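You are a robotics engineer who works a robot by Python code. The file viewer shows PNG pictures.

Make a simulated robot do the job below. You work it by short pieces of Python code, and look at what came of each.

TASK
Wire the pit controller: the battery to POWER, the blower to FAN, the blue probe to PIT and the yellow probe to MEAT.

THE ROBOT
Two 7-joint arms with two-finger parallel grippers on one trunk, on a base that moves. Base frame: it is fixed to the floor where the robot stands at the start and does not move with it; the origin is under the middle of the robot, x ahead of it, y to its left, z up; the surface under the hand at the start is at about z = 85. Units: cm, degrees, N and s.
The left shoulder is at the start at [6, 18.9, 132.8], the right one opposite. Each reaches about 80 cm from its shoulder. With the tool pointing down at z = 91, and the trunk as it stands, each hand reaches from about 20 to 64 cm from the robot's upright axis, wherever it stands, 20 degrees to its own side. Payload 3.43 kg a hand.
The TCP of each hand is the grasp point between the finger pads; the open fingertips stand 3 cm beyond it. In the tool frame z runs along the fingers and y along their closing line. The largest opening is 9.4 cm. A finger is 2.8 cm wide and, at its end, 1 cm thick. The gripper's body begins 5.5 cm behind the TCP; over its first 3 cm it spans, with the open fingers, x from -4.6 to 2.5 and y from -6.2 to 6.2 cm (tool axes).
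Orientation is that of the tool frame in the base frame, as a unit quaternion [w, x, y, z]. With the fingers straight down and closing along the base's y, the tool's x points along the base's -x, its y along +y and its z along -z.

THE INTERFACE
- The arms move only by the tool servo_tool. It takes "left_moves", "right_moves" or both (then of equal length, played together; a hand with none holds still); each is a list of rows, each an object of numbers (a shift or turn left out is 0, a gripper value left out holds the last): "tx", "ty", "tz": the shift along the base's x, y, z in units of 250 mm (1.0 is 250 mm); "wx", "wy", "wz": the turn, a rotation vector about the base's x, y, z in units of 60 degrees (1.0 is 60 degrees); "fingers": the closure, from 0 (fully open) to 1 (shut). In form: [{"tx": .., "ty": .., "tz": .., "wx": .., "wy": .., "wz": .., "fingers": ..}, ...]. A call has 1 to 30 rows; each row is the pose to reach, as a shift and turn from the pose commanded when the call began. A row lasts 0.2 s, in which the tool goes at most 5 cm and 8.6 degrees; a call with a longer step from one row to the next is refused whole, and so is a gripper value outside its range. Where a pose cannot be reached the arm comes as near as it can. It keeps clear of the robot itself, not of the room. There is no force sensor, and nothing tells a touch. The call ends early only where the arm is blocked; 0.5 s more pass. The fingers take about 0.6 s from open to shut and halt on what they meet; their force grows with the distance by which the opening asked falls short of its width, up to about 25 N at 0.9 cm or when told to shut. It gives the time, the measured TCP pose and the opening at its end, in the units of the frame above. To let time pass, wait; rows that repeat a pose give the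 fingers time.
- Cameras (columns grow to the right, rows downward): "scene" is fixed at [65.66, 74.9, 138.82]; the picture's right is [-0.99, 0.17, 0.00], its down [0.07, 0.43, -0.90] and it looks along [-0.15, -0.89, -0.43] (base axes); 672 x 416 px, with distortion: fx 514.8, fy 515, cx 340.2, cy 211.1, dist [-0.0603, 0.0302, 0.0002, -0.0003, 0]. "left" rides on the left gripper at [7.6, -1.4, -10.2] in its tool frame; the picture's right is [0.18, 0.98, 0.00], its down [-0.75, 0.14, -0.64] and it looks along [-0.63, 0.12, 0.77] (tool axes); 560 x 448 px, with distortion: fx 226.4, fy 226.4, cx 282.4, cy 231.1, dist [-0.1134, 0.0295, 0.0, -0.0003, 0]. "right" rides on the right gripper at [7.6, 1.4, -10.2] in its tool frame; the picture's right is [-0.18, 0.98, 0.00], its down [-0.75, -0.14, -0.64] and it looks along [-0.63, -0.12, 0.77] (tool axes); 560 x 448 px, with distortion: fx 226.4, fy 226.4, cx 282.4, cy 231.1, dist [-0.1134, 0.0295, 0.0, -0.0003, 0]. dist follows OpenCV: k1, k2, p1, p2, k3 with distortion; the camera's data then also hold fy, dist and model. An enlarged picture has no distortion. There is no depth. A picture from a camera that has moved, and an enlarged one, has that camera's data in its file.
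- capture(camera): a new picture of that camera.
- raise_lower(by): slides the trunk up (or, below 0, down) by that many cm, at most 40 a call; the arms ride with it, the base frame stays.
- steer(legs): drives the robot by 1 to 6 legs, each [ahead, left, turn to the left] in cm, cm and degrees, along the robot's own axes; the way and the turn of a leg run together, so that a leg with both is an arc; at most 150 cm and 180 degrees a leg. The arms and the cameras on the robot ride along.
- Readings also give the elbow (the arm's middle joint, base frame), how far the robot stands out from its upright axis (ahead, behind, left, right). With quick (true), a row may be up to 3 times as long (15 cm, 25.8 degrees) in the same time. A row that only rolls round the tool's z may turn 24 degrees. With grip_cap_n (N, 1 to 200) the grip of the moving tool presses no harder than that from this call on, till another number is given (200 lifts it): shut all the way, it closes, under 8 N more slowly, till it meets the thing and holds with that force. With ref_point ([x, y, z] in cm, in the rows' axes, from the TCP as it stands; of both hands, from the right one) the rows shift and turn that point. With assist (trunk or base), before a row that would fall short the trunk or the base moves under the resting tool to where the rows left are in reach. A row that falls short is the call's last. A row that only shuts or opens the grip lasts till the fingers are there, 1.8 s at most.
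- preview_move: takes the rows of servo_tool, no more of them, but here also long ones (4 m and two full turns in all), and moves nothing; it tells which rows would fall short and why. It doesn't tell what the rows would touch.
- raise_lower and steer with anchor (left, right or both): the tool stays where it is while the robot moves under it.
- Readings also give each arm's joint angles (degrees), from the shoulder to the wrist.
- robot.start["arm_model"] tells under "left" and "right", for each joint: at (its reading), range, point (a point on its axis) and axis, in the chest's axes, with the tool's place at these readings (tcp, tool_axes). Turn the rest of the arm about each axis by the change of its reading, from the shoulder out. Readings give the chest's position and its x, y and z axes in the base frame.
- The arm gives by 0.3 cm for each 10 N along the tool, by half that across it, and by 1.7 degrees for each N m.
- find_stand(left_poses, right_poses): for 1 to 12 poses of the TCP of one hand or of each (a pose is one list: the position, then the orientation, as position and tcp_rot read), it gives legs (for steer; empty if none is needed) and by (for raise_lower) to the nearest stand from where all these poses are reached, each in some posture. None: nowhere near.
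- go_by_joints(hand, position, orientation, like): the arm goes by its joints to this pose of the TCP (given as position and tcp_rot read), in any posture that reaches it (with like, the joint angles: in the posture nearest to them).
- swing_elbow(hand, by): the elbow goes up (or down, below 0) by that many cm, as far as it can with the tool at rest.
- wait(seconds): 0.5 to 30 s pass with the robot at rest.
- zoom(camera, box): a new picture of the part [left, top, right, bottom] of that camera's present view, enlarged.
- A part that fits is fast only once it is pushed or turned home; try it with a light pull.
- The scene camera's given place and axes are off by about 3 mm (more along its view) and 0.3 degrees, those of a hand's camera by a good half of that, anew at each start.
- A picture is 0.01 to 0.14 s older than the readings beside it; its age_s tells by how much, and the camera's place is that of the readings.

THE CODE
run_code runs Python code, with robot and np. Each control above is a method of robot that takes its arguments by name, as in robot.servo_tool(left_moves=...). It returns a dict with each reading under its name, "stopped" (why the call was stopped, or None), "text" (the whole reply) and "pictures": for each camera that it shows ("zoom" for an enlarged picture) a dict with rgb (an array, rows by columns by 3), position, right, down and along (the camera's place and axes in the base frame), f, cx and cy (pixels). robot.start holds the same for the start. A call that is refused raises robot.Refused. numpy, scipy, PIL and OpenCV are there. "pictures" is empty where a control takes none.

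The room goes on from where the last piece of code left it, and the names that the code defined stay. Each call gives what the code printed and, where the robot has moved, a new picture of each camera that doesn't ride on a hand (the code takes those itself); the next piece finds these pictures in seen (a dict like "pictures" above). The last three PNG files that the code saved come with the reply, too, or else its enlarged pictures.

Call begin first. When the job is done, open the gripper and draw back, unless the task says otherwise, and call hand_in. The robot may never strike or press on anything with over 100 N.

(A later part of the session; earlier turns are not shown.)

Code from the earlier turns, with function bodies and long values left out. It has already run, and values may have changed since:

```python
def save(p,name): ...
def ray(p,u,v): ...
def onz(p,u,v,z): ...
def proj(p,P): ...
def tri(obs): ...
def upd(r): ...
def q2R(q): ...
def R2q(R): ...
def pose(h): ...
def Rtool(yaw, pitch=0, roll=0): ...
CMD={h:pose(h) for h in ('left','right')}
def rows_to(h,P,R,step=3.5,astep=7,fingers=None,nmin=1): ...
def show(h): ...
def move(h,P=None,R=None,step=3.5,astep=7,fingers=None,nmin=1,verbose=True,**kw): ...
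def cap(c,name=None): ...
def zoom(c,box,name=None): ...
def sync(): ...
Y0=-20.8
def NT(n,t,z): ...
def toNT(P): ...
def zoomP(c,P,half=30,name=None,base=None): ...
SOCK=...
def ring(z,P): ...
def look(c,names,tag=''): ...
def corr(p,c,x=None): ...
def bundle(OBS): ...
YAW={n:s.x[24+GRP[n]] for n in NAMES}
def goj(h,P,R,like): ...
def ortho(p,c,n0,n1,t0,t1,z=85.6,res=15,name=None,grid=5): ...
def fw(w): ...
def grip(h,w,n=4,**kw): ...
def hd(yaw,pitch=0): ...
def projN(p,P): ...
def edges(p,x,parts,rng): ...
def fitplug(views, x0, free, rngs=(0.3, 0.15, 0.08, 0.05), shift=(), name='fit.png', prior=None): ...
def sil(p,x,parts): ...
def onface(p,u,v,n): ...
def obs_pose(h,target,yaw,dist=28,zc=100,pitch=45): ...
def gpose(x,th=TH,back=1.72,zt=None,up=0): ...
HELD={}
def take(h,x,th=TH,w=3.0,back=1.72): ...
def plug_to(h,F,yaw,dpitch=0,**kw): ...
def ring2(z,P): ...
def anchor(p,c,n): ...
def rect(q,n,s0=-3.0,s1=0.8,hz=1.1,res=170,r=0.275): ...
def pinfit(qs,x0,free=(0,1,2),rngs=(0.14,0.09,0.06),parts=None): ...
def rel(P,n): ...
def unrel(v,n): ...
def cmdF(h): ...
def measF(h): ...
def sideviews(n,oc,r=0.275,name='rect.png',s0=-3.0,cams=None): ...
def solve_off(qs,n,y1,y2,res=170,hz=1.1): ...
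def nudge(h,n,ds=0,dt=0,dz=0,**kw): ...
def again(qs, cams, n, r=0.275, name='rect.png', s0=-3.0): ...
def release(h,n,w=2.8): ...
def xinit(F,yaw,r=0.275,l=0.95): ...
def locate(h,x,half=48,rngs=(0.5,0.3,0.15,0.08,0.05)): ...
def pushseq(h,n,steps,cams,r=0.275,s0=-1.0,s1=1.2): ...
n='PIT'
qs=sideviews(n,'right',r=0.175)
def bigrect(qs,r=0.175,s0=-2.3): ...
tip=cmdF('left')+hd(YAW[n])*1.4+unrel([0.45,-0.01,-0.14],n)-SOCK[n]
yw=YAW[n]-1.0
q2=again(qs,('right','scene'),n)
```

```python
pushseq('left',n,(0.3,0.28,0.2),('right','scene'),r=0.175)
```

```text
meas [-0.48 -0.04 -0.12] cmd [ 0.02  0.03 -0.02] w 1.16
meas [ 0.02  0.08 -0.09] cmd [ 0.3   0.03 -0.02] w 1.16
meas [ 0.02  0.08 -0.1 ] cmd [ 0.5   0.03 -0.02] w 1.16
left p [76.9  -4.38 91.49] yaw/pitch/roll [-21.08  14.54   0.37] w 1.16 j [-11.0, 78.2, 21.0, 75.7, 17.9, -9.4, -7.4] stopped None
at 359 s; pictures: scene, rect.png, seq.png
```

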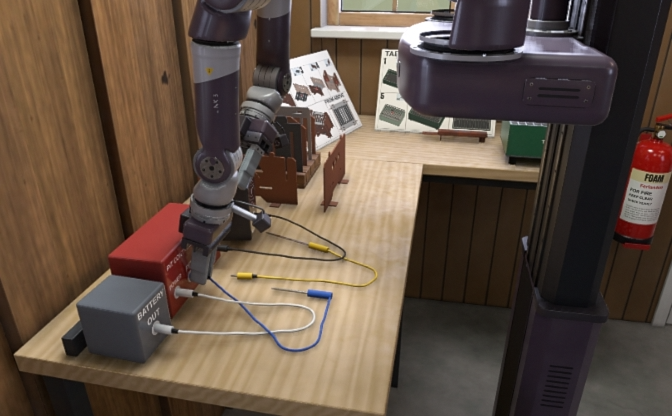

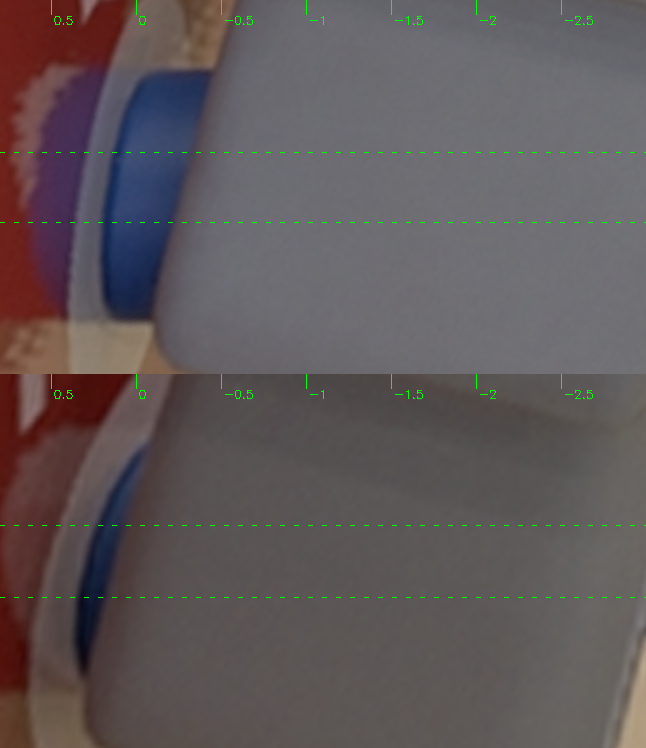

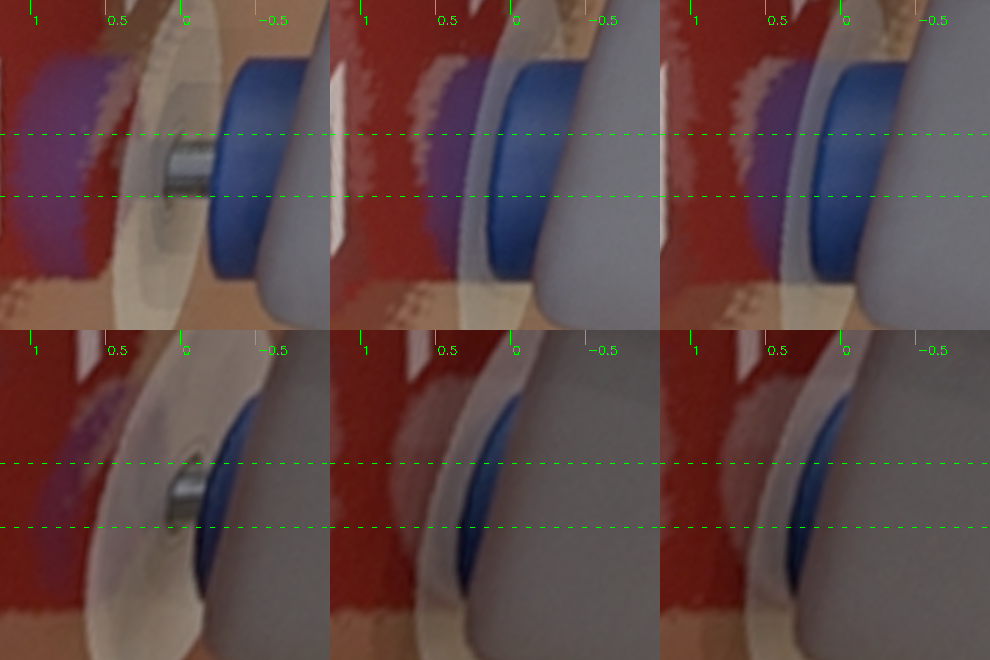

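```python
pushseq('left',n,(-0.48,-0.22,0.22),('right','scene'),r=0.175)
release('left',n)
zoomP('scene',SOCK[n]-hd(YAW[n])*1.5,half=40,name='z1.png')
n='MEAT'
P,R=obs_pose('right',SOCK[n],YAW[n]+70,dist=29,zc=108.5); print(toNT(P))
move('right',CMD['right'][0]+[0,0,4],step=2)
move('right',P,R,step=2)
xy=xinit(NT(70,16.7,0),Y0+8,0.16,1.35)
P,R=gpose(xy,up=5)
move('left',P+[0,0,3],R,step=2,fingers=fw(3.2))
move('left',P,R,step=2)
xy=locate('left',xy,half=55)
```

```text
meas [ 0.02  0.09 -0.11] cmd [ 0.02  0.03 -0.02] w 1.16
meas [ 0.02  0.09 -0.1 ] cmd [-0.2   0.03 -0.02] w 1.16
meas [ 0.02  0.08 -0.1 ] cmd [ 0.02  0.03 -0.02] w 1.16
left p [76.87 -4.38 91.46] yaw/pitch/roll [-20.85  15.13   0.33] w 1.16 j [-11.3, 77.5, 21.9, 76.1, 17.3, -11.0, -6.2] stopped None
width 2.76
left p [71.19 -2.38 99.71] yaw/pitch/roll [-20.85  15.13   0.33] w 2.76 j [-13.7, 56.2, 31.6, 97.0, 11.2, -19.8, 2.5] stopped None
[ 71.98   2.   106.66]
right p [ 70.91 -18.08 107.57] yaw/pitch/roll [52.04 44.87  0.23] w 4.96 j [-3.2, 59.4, 18.0, 96.9, -75.3, -43.1, 7.9] stopped None
right p [ 67.93 -23.63 106.65] yaw/pitch/roll [50.14 45.02  0.52] w 4.96 j [6.5, 60.4, 19.1, 97.3, -80.8, -44.5, 4.7] stopped None
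left p [68.89 -8.93 96.16] yaw/pitch/roll [-12.64  14.89   0.15] w 3.17 j [-26.2, 66.1, 25.8, 89.1, 32.7, -15.9, 1.6] stopped None
left p [68.9  -8.64 93.21] yaw/pitch/roll [-12.63  14.78   0.13] w 3.17 j [-26.1, 71.6, 25.9, 83.9, 31.7, -16.2, 2.5] stopped None
fit F [71.28 -9.39 85.57] NT [69.97 16.53 85.57] yaw,pitch [-11.13   0.  ] R,L,r,l [0.64, 2.78, 0.16, 1.35] med res 0.005 shift []
at 369 s; pictures: scene, z1.png, z2.png, fit.png
```

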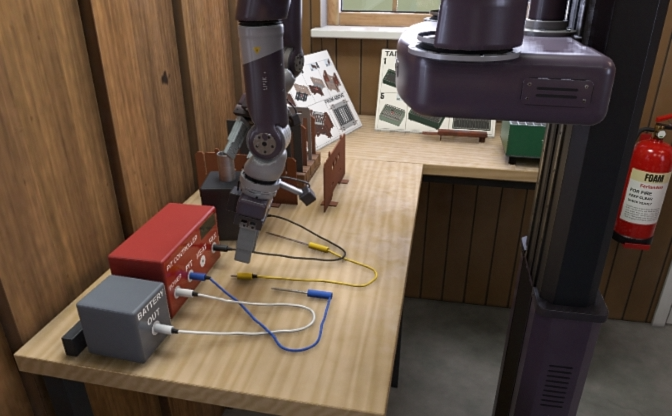

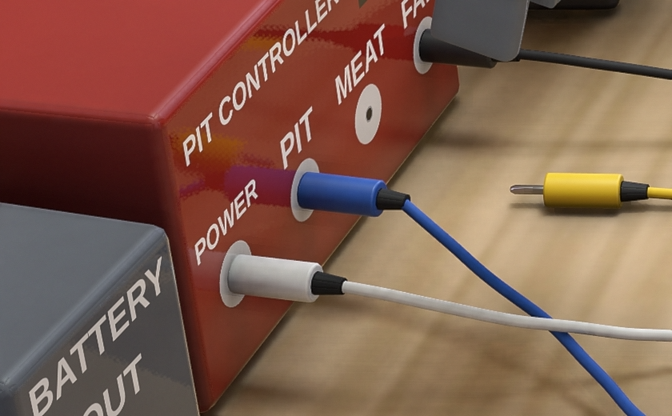

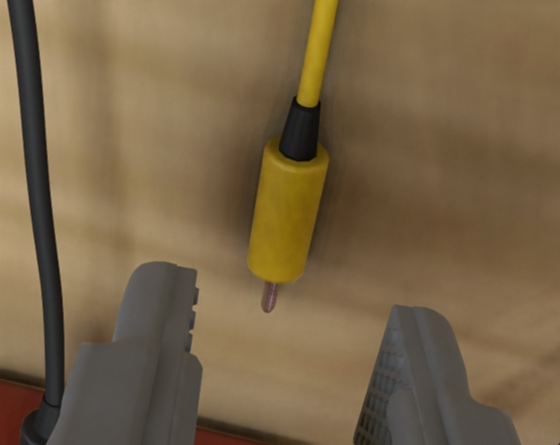

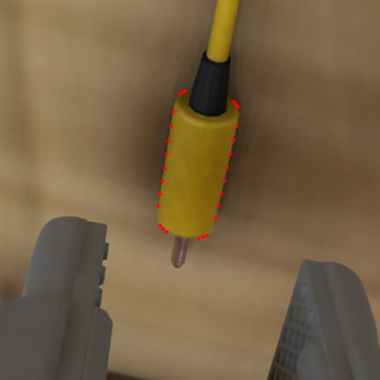

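```python
take('left',xy,w=2.4,back=1.8)
plug_to('left',xy[:3]+[0,0,3.35],xy[3],step=0.8)
plug_to('left',unrel([-3.5,0.03,0],n),YAW[n]-0.5,step=0.8,astep=3)
plug_to('left',unrel([-2.1,0.03,0],n),YAW[n]-0.5,step=0.6)
qs=sideviews(n,'right',r=0.175)
bigrect(qs)
print(rel(measF('left'),n))
```

```text
left p [68.68 -8.9  88.28] yaw/pitch/roll [-11.29  15.08   0.45] w 2.37 j [-27.0, 82.6, 22.8, 75.4, 36.1, -15.9, 0.3] stopped None
  cmd [68.75 -8.9  88.21]
width 1.14
left p [68.66 -8.91 88.29] yaw/pitch/roll [-11.42  15.2    0.48] w 1.14 j [-27.0, 82.5, 23.0, 75.4, 36.0, -16.0, 0.5] stopped None
left p [68.81 -9.   91.45] yaw/pitch/roll [-11.41  15.09   0.47] w 1.14 j [-26.9, 75.2, 24.9, 81.3, 34.9, -16.3, 1.4] stopped None
left p [71.85 -8.17 91.61] yaw/pitch/roll [-20.59  14.9    0.26] w 1.14 j [-21.0, 75.4, 25.1, 78.3, 23.8, -14.0, -2.7] stopped None
left p [73.06 -8.63 91.65] yaw/pitch/roll [-20.36  14.9    0.23] w 1.14 j [-20.2, 77.1, 22.1, 77.3, 27.3, -11.9, -7.0] stopped None
[-2.1  -0.02  0.04]
at 376 s; pictures: scene, rect.png
```

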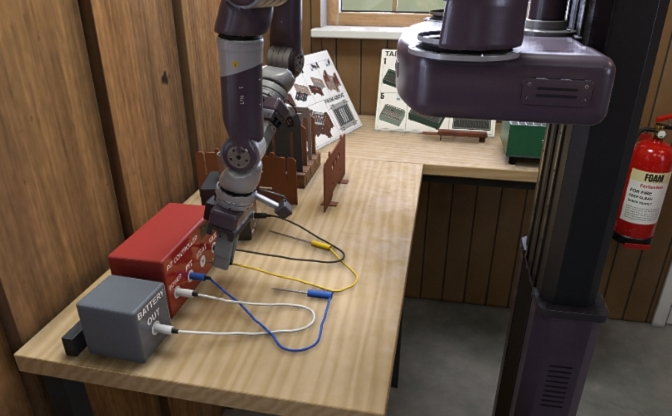

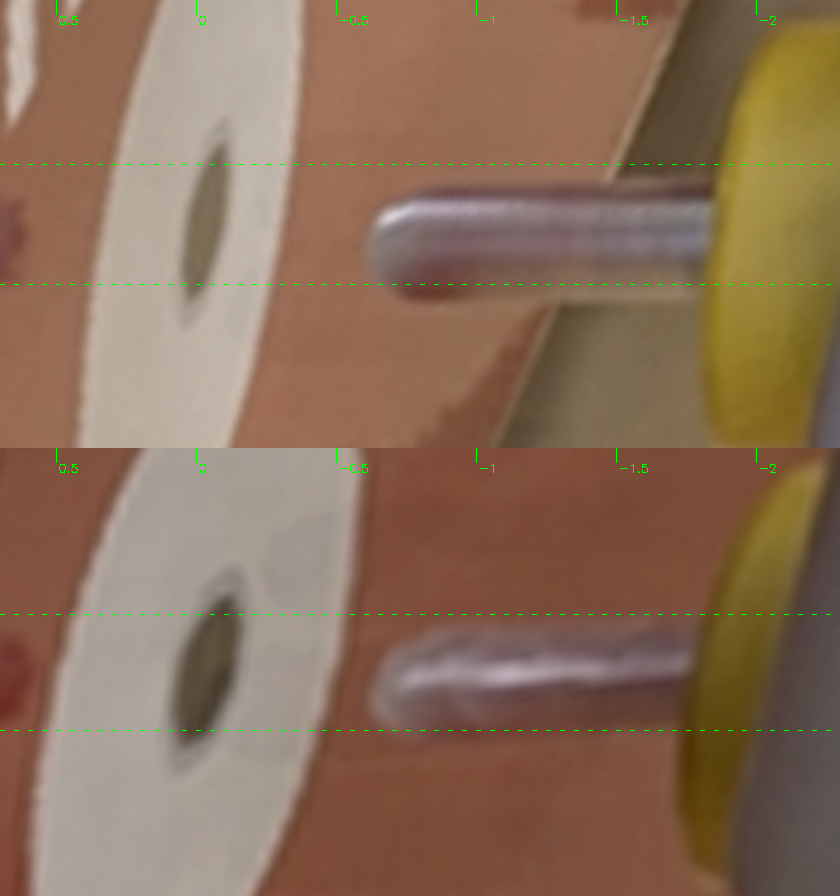

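```python
tip=cmdF('left')+hd(YAW[n]-0.5)*1.4+unrel([0.4,0.02,0.06],n)-SOCK[n]
yw=YAW[n]-0.9
plug_to('left',tip-hd(yw,1.2)*1.4,yw,dpitch=1.2,step=0.3,nmin=2)
q2=again(qs,('right','scene'),n); bigrect(q2)
print(rel(measF('left'),n),rel(cmdF('left'),n))
```

```text
left p [73.41 -8.7  91.51] yaw/pitch/roll [-20.86  16.47   0.11] w 1.14 j [-20.2, 76.9, 23.3, 76.4, 24.9, -13.5, -5.1] stopped None
[-1.67 -0.   -0.02] [-1.7   0.06  0.03]
at 377 s; pictures: scene, rect.png
```

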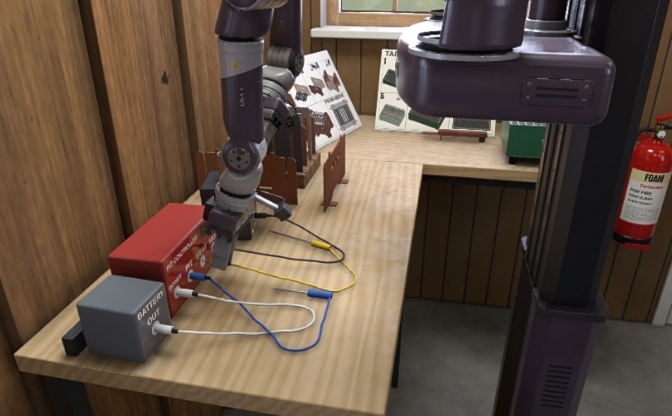

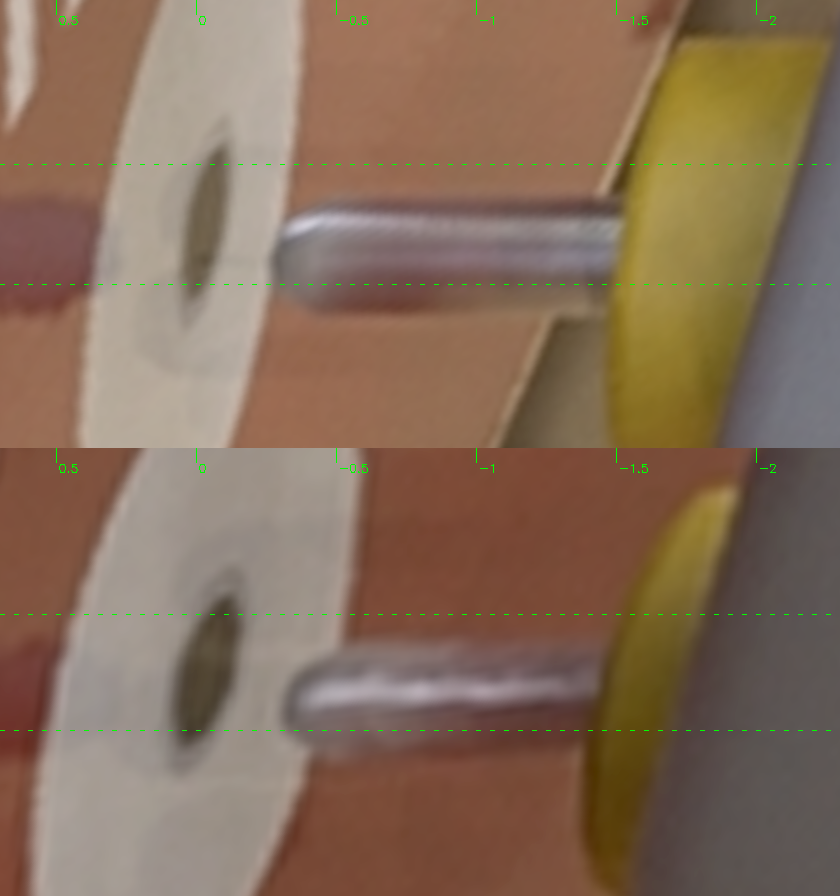

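```python
nudge('left',n,0.1,0.0,0.09,nmin=2)
q2=again(qs,('right','scene'),n); bigrect(q2)
print(rel(measF('left'),n),rel(cmdF('left'),n))
```

```text
left p [73.35 -8.7  91.63] yaw/pitch/roll [-20.86  16.47   0.11] w 1.14 j [-20.0, 76.7, 23.3, 76.6, 24.8, -13.4, -5.2] stopped None
[-1.73 -0.02  0.1 ] [-1.6   0.06  0.12]
at 378 s; pictures: scene, rect.png
```

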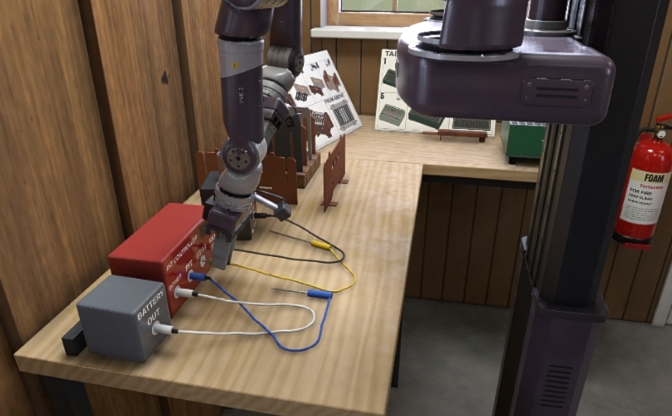

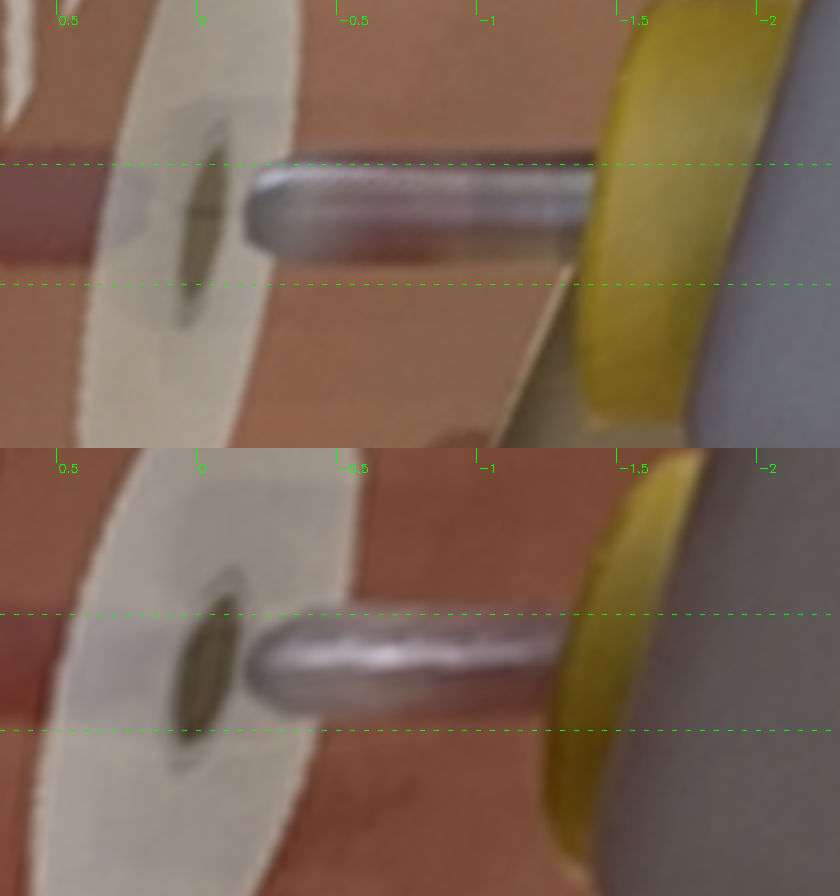

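```python
nudge('left',n,0.15,0,-0.03,nmin=2)
pushseq('left',n,(0.35,0.4,0.42),('right','scene'),r=0.175,s0=-1.4,s1=0.8)
```

```text
left p [73.49 -8.87 91.65] yaw/pitch/roll [-21.09  16.35   0.12] w 1.14 j [-20.0, 77.0, 22.9, 76.5, 25.4, -13.1, -5.9] stopped None
meas [-1.12  0.12  0.03] cmd [-1.1   0.06  0.09] w 1.14
meas [-0.79  0.01  0.08] cmd [-0.7   0.06  0.09] w 1.14
meas [-0.61  0.2  -0.01] cmd [-0.28  0.06  0.09] w 1.14
left p [74.5  -8.88 91.55] yaw/pitch/roll [-20.84  15.88   0.12] w 1.14 j [-19.3, 78.8, 19.9, 75.8, 29.1, -10.9, -10.2] stopped None
at 381 s; pictures: scene, rect.png, seq.png
```

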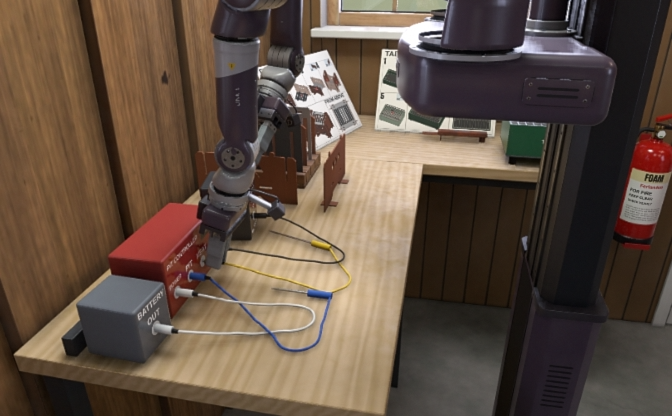

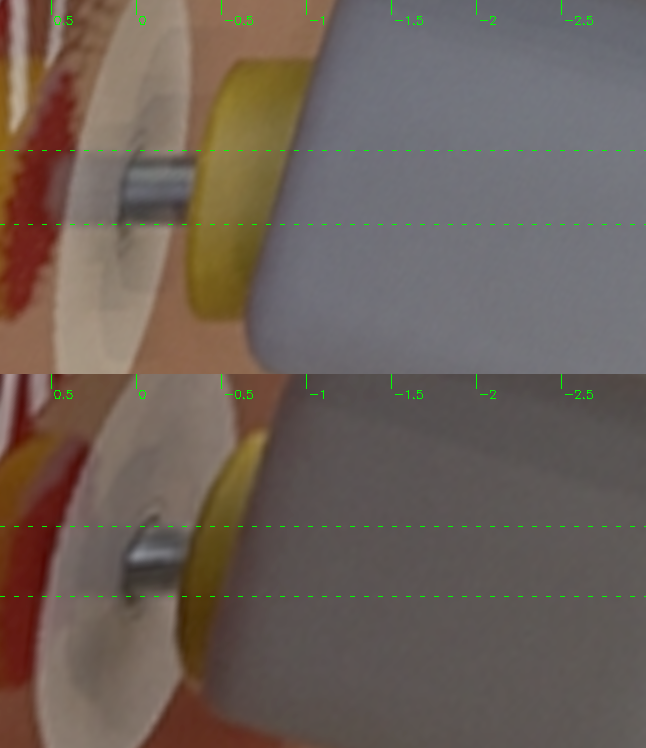

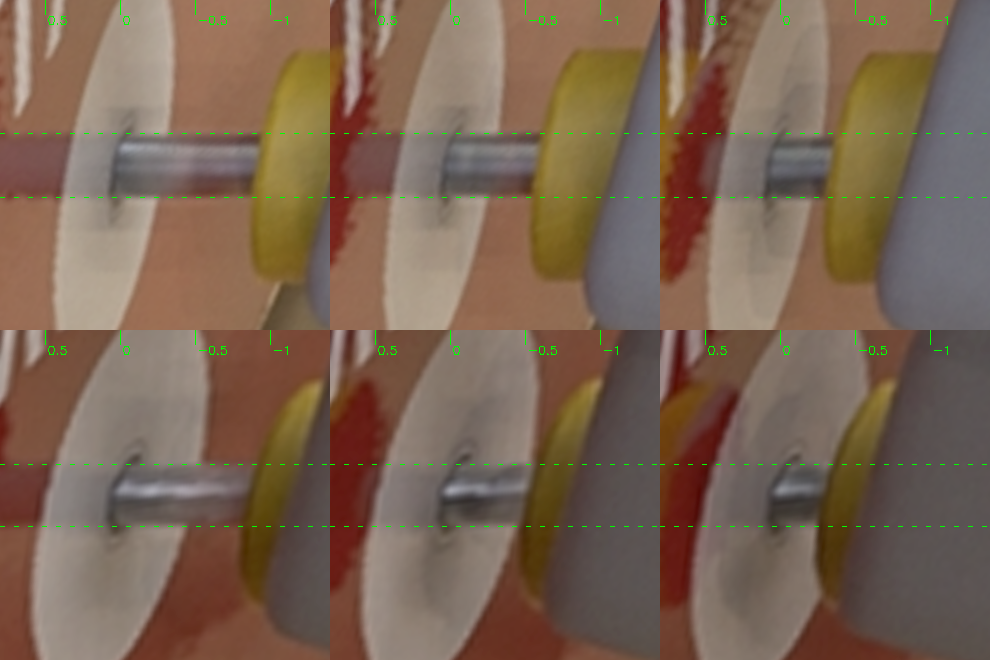

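```python
pushseq('left',n,(0.3,0.28,0.2),('right','scene'),r=0.175)
```

```text
meas [-0.43 -0.05 -0.01] cmd [0.02 0.06 0.09] w 1.14
meas [-0.15  0.06  0.03] cmd [0.3  0.06 0.09] w 1.14
!! clock: 383.0
left_position: [74.9, -9.18, 91.61]
left_tcp_rot: [0.134, 0.18, 0.974, -0.024]
left_width: 1.14
left_joint angles: [-18.9, 80.1, 17.7, 75.6, 31.6, -9.6, -13.3]
left_elbow: [64.74, -2.67, 138.13]
right_position: [67.97, -23.5, 106.73]
right_tcp_rot: [0.345, -0.391, 0.837, 0.164]
right_width: 4.96
right_joint angles: [6.5, 60.4, 19.1, 97.2, -80.9, -44.4, 4.9]
right_elbow: [54.21, -32.1, 148.03]
left joints allow a turn about the tool's z of: [160.0, -320.0]
trunk travel left (down, up): [-98.0, 1.0]
robot x, y, heading: [28.42, 0.9, -20.8]
stands out: [49.9, 26.3, 27.1, 28.7]
chest position: [28.63, 1.02, 140.67]
chest axes: [[0.9358, -0.3526, -0.0006], [0.3526, 0.9358, 0.0007], [0.0003, -0.0009, 1.0]]
meas [-0.15  0.05  0.04] cmd [-0.15  0.05  0.04] w 1.14
left p [74.9  -9.18 91.61] yaw/pitch/roll [-20.95  15.65   0.09] w 1.14 j [-18.9, 80.1, 17.7, 75.6, 31.6, -9.6, -13.3] stopped None
at 383 s; pictures: scene, rect.png, seq.png
```

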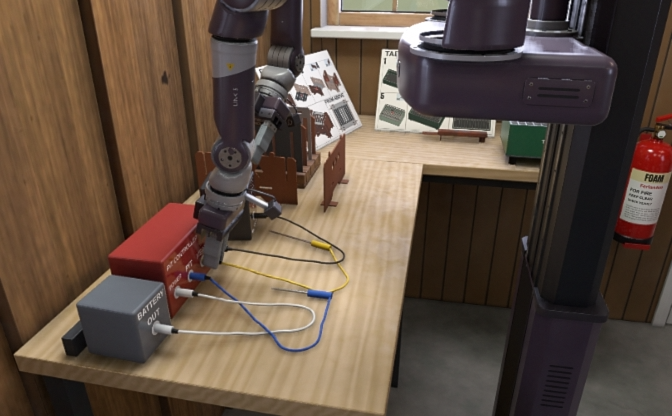

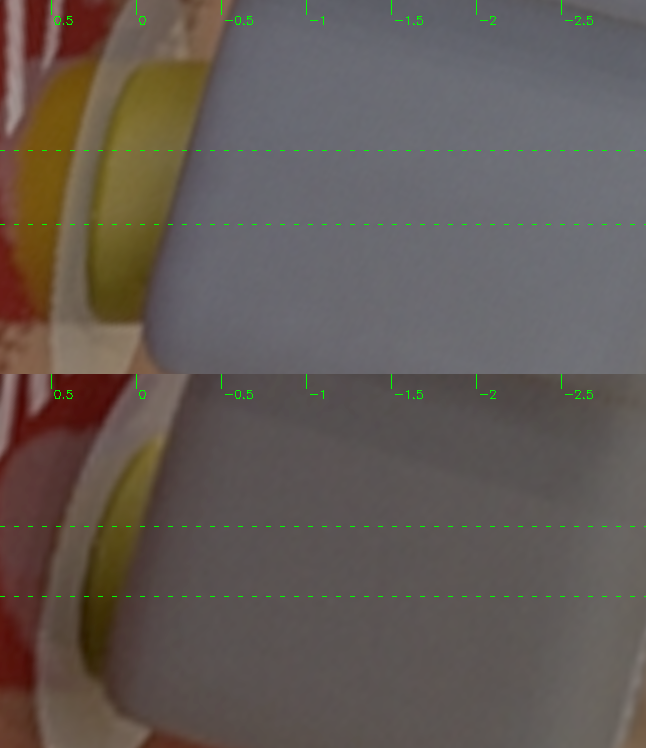

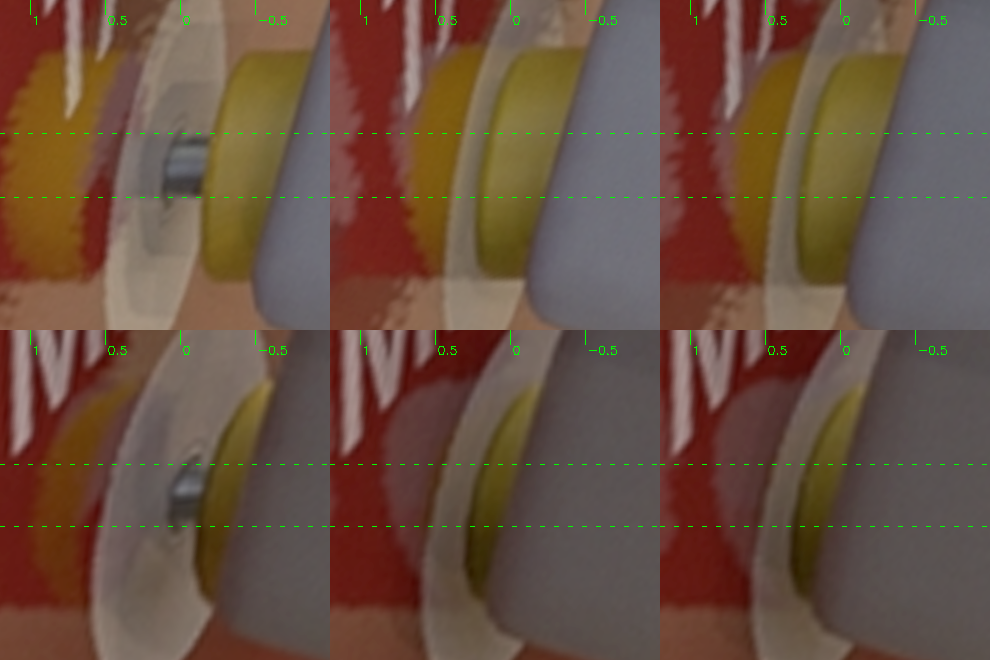

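```python
R=Rtool(yw,16.2); CMD['left']=(unrel([0.5,0.06,0.09],n)-R.apply(HELD['left']['F']),R)
pushseq('left',n,(-0.53,-0.22,0.24),('right','scene'),r=0.175)
```

```text
meas [-0.15  0.05  0.03] cmd [-0.03  0.06  0.09] w 1.14
meas [-0.15  0.05  0.02] cmd [-0.25  0.06  0.09] w 1.14
meas [-0.15  0.04  0.02] cmd [-0.01  0.06  0.09] w 1.14
left p [74.87 -9.18 91.57] yaw/pitch/roll [-20.99  16.22   0.2 ] w 1.14 j [-19.1, 79.3, 19.3, 75.4, 29.7, -10.8, -11.0] stopped None
at 385 s; pictures: scene, rect.png, seq.png
```

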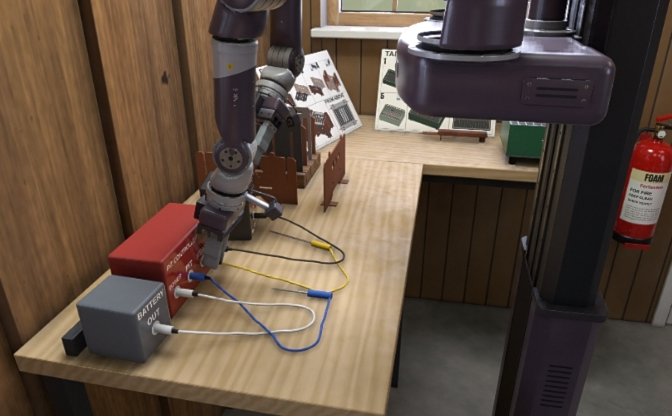

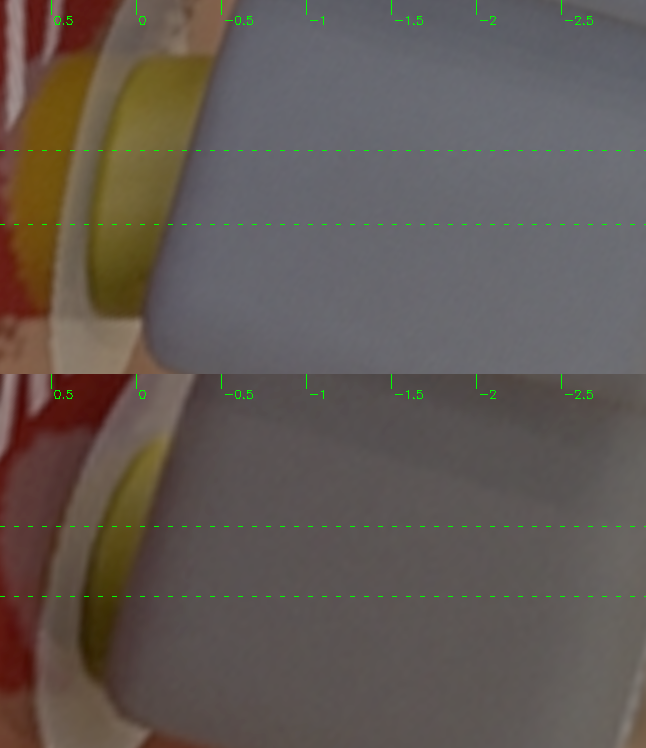

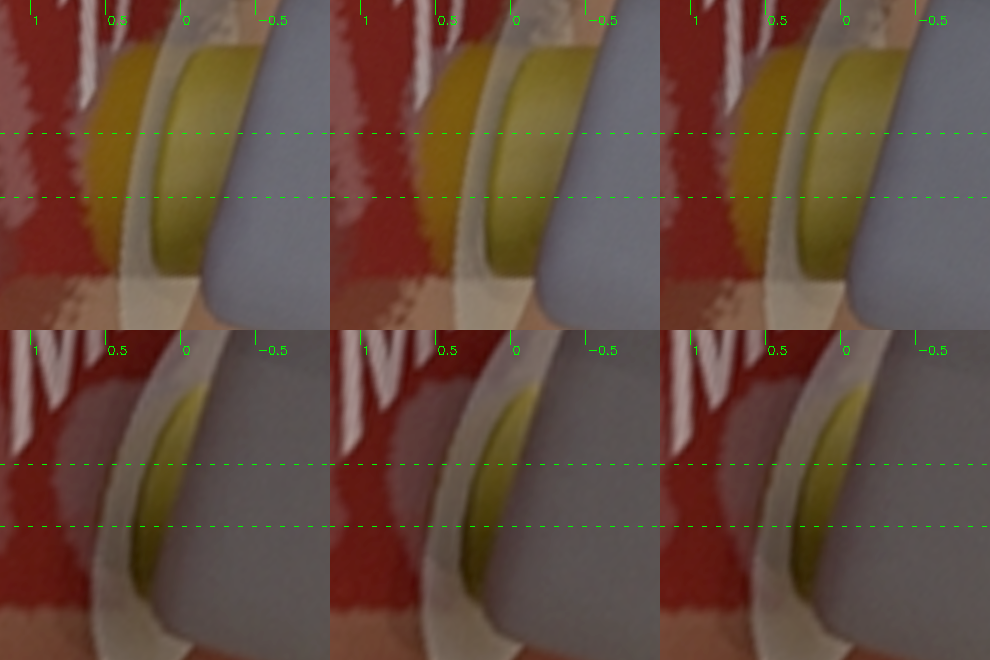

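```python
release('left',n)
zoomP('right',SOCK['PIT']-hd(YAW[n])*1.5,half=70,name='z1.png')
move('right',NT(62,-8,116),step=2.5)
move('left',NT(60,20,110),Rtool(Y0,12),fingers=0)
a=cap('left'); ortho(a,'left',42,80,-8,42,name='o1.png',res=18,grid=2)
zoom('scene',[120,180,380,370],'z2.png')
```

```text
width 2.76
left p [69.29 -7.23 99.72] yaw/pitch/roll [-20.85  16.21   0.18] w 2.76 j [-22.9, 56.5, 31.5, 94.4, 20.2, -18.6, 2.6] stopped None
right p [ 55.23 -29.27 115.92] yaw/pitch/roll [50.02 45.05  0.4 ] w 4.96 j [29.3, 39.3, 21.6, 120.9, -98.6, -44.7, -2.2] stopped None
left p [ 63.1   -2.6  109.85] yaw/pitch/roll [-21.22  12.14   0.06] w 9.4 j [-23.7, 31.6, 35.4, 118.3, 16.7, -17.2, 6.9] stopped None
at 393 s; pictures: scene, z1.png, o1.png, z2.png
```

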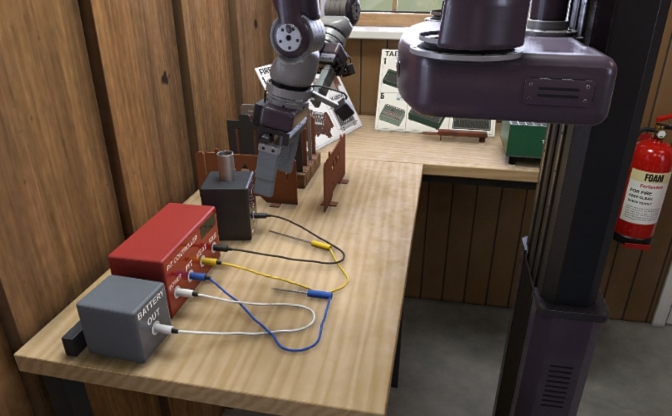

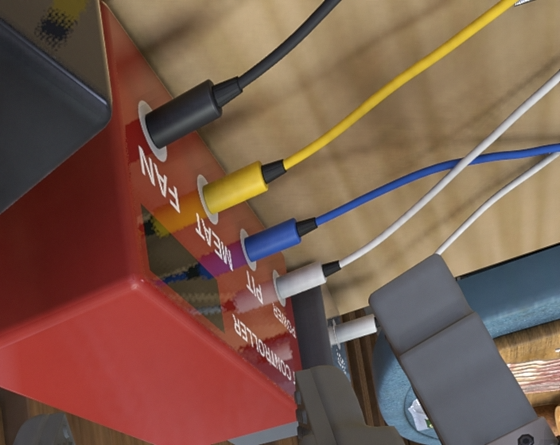

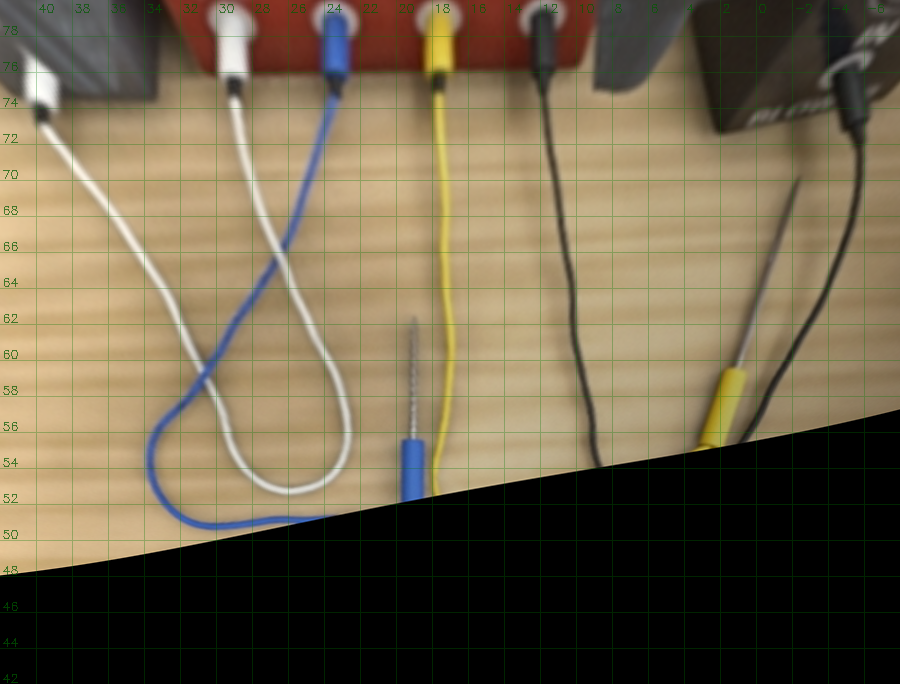

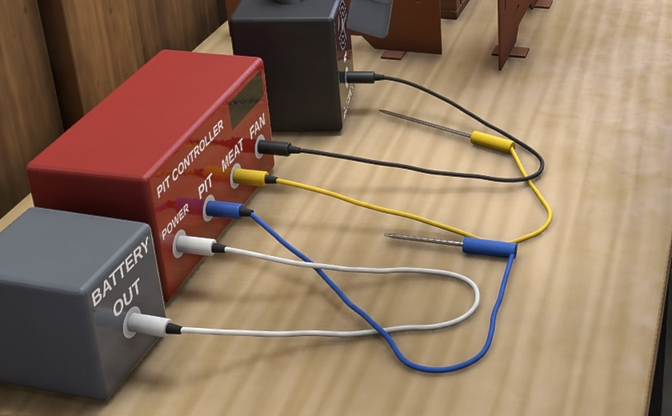

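```python
move('left',NT(57.5,19.3,104),Rtool(Y0,0),fingers=fw(3.5),astep=3)
move('left',NT(57.5,19.3,93),step=2)
v=zoomP('left',NT(57,19.3,85.5),half=80,name='z1.png')
ortho(v,'left',50,66,13,27,res=50,grid=1,name='o1.png')
```

```text
left p [ 60.35  -2.38 103.97] yaw/pitch/roll [-20.98  -0.08   0.45] w 3.44 j [-23.7, 41.3, 39.1, 105.7, 2.7, -6.1, 20.8] stopped None
left p [60.55 -2.36 92.93] yaw/pitch/roll [-20.98  -0.08   0.45] w 3.44 j [-23.6, 66.7, 33.9, 91.6, 1.3, -12.1, 22.0] stopped None
at 396 s; pictures: scene, z1.png, o1.png
```

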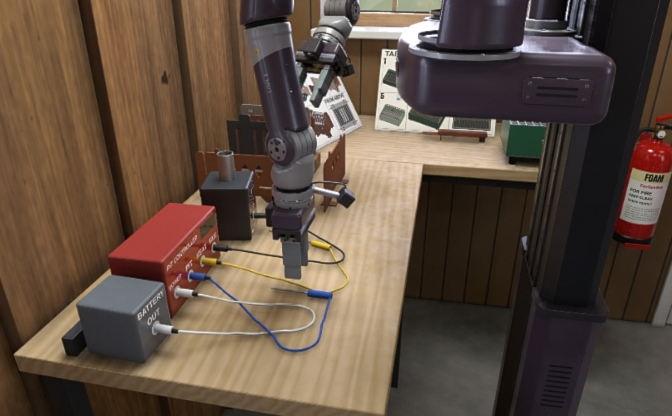

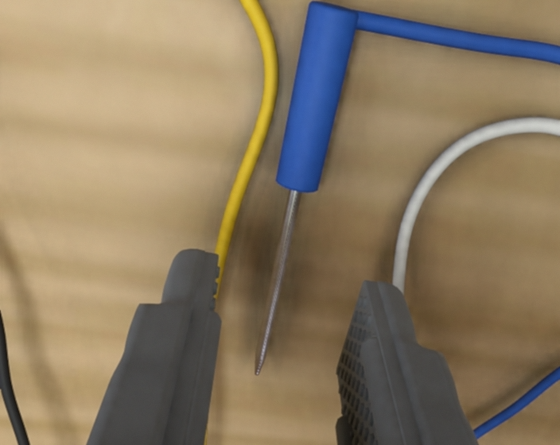

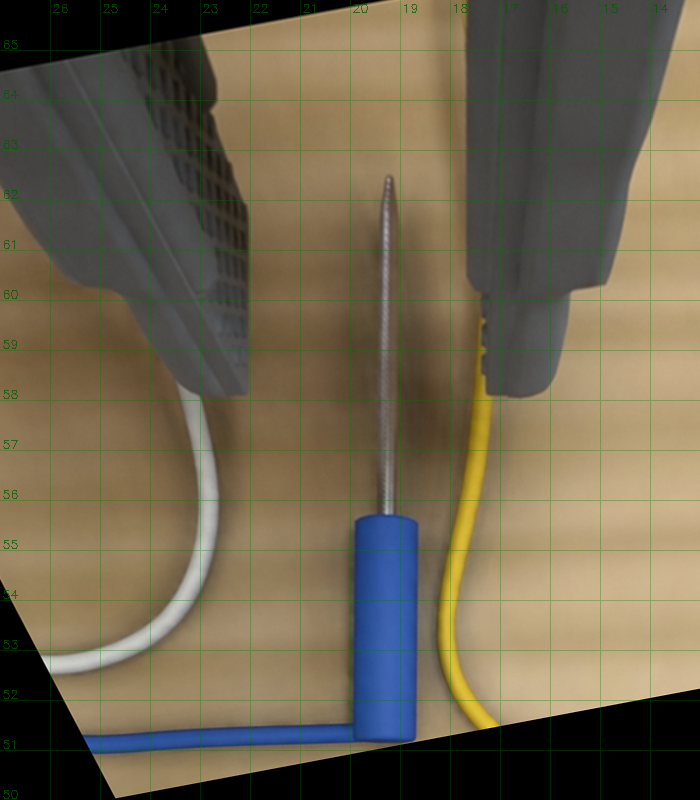

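```python
move('left',NT(59.2,19.6,90.5),fingers=fw(1.4),nmin=4)
move('left',NT(59.2,19.6,88.15),step=0.6)
grip('left',0,n=5)
move('left',NT(59.2,19.8,89.4),step=0.5)
move('left',NT(62.6,21.2,89.4),Rtool(Y0+9,0),step=0.5,astep=2)
move('left',NT(62.6,21.2,88.25),step=0.4)
grip('left',1.5)
move('left',NT(62.6,21.2,100),step=1.5)
move('left',NT(56,26,118),Rtool(Y0,0),fingers=0)
move('right',NT(52,-12,120),Rtool(Y0+20,15),fingers=0)
upd(robot.wait(seconds=3))
zoom('scene',[120,180,380,370],'z2.png')
zoom('scene',[135,235,265,345],'z1.png')
zoomP('scene',SOCK['IN'],half=34,name='z3.png')
```

```text
left p [62.33 -2.81 90.51] yaw/pitch/roll [-20.98  -0.2    0.43] w 1.34 j [-21.7, 72.6, 31.6, 85.0, 1.9, -8.8, 19.5] stopped None
left p [62.25 -2.85 88.02] yaw/pitch/roll [-20.98  -0.2    0.43] w 1.34 j [-21.6, 77.5, 30.8, 80.4, 2.1, -8.4, 19.3] stopped None
width 0.31
left p [62.38 -2.66 89.38] yaw/pitch/roll [-20.98  -0.2    0.43] w 0.31 j [-21.3, 74.7, 31.4, 82.9, 2.2, -8.7, 18.8] stopped None
left p [65.98 -2.6  89.36] yaw/pitch/roll [-12.17   0.19   0.37] w 0.31 j [-16.9, 76.4, 28.2, 79.5, 6.1, -4.3, 19.3] stopped None
left p [65.97 -2.38 88.22] yaw/pitch/roll [-12.17   0.19   0.37] w 0.31 j [-16.9, 78.8, 27.8, 77.5, 6.4, -4.2, 19.1] stopped None
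width 1.48
left p [ 66.02  -2.44 100.  ] yaw/pitch/roll [-11.59   0.17   0.59] w 1.48 j [-16.9, 55.9, 28.7, 98.2, 9.7, -2.9, 16.2] stopped None
left p [ 61.45   4.26 118.13] yaw/pitch/roll [-20.87  -0.11  -0.02] w 9.4 j [-9.9, 18.5, 23.6, 133.1, 0.0, 4.9, 9.6] stopped None
right p [ 44.3  -29.49 119.9 ] yaw/pitch/roll [-0.75 15.06  0.45] w 9.35 j [22.8, -0.2, 37.1, 143.1, -44.3, -15.1, 1.5] stopped None
at 414 s; pictures: scene, z2.png, z1.png, z3.png
```

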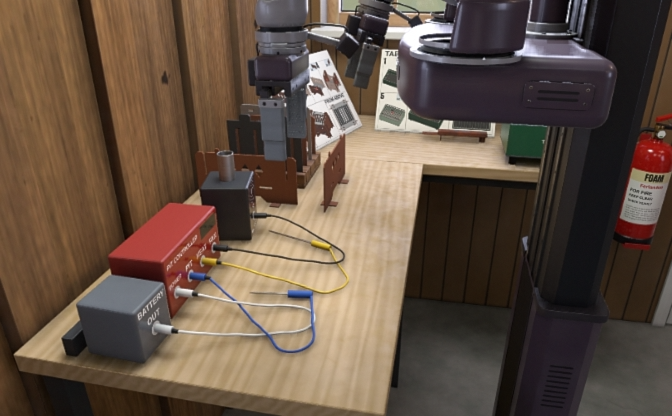

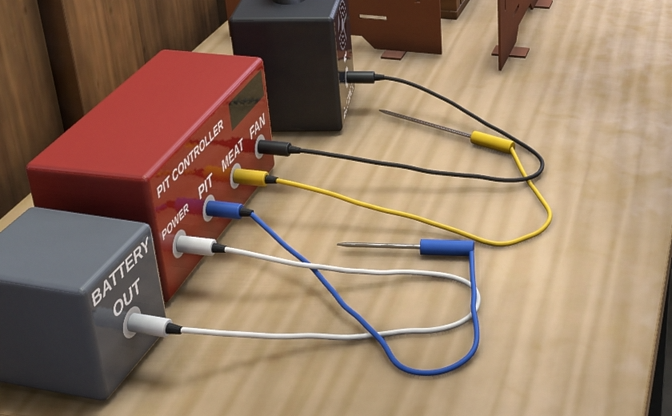

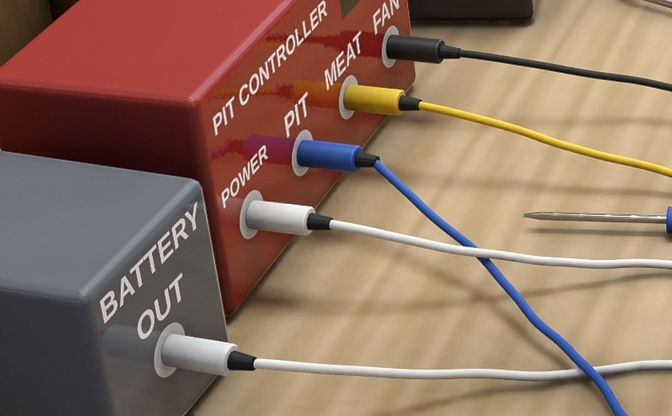

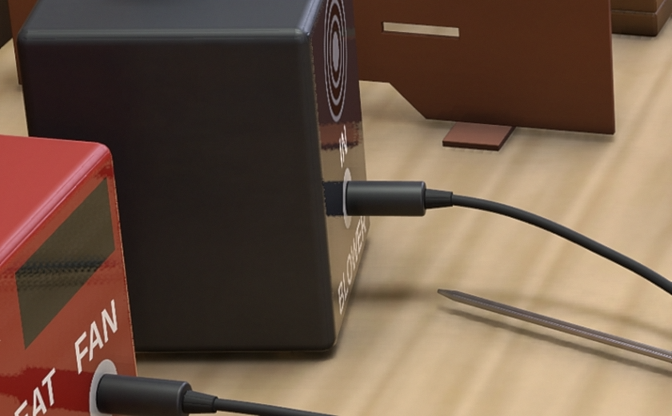

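Request:
hand_in()

```text
Handed in.
```

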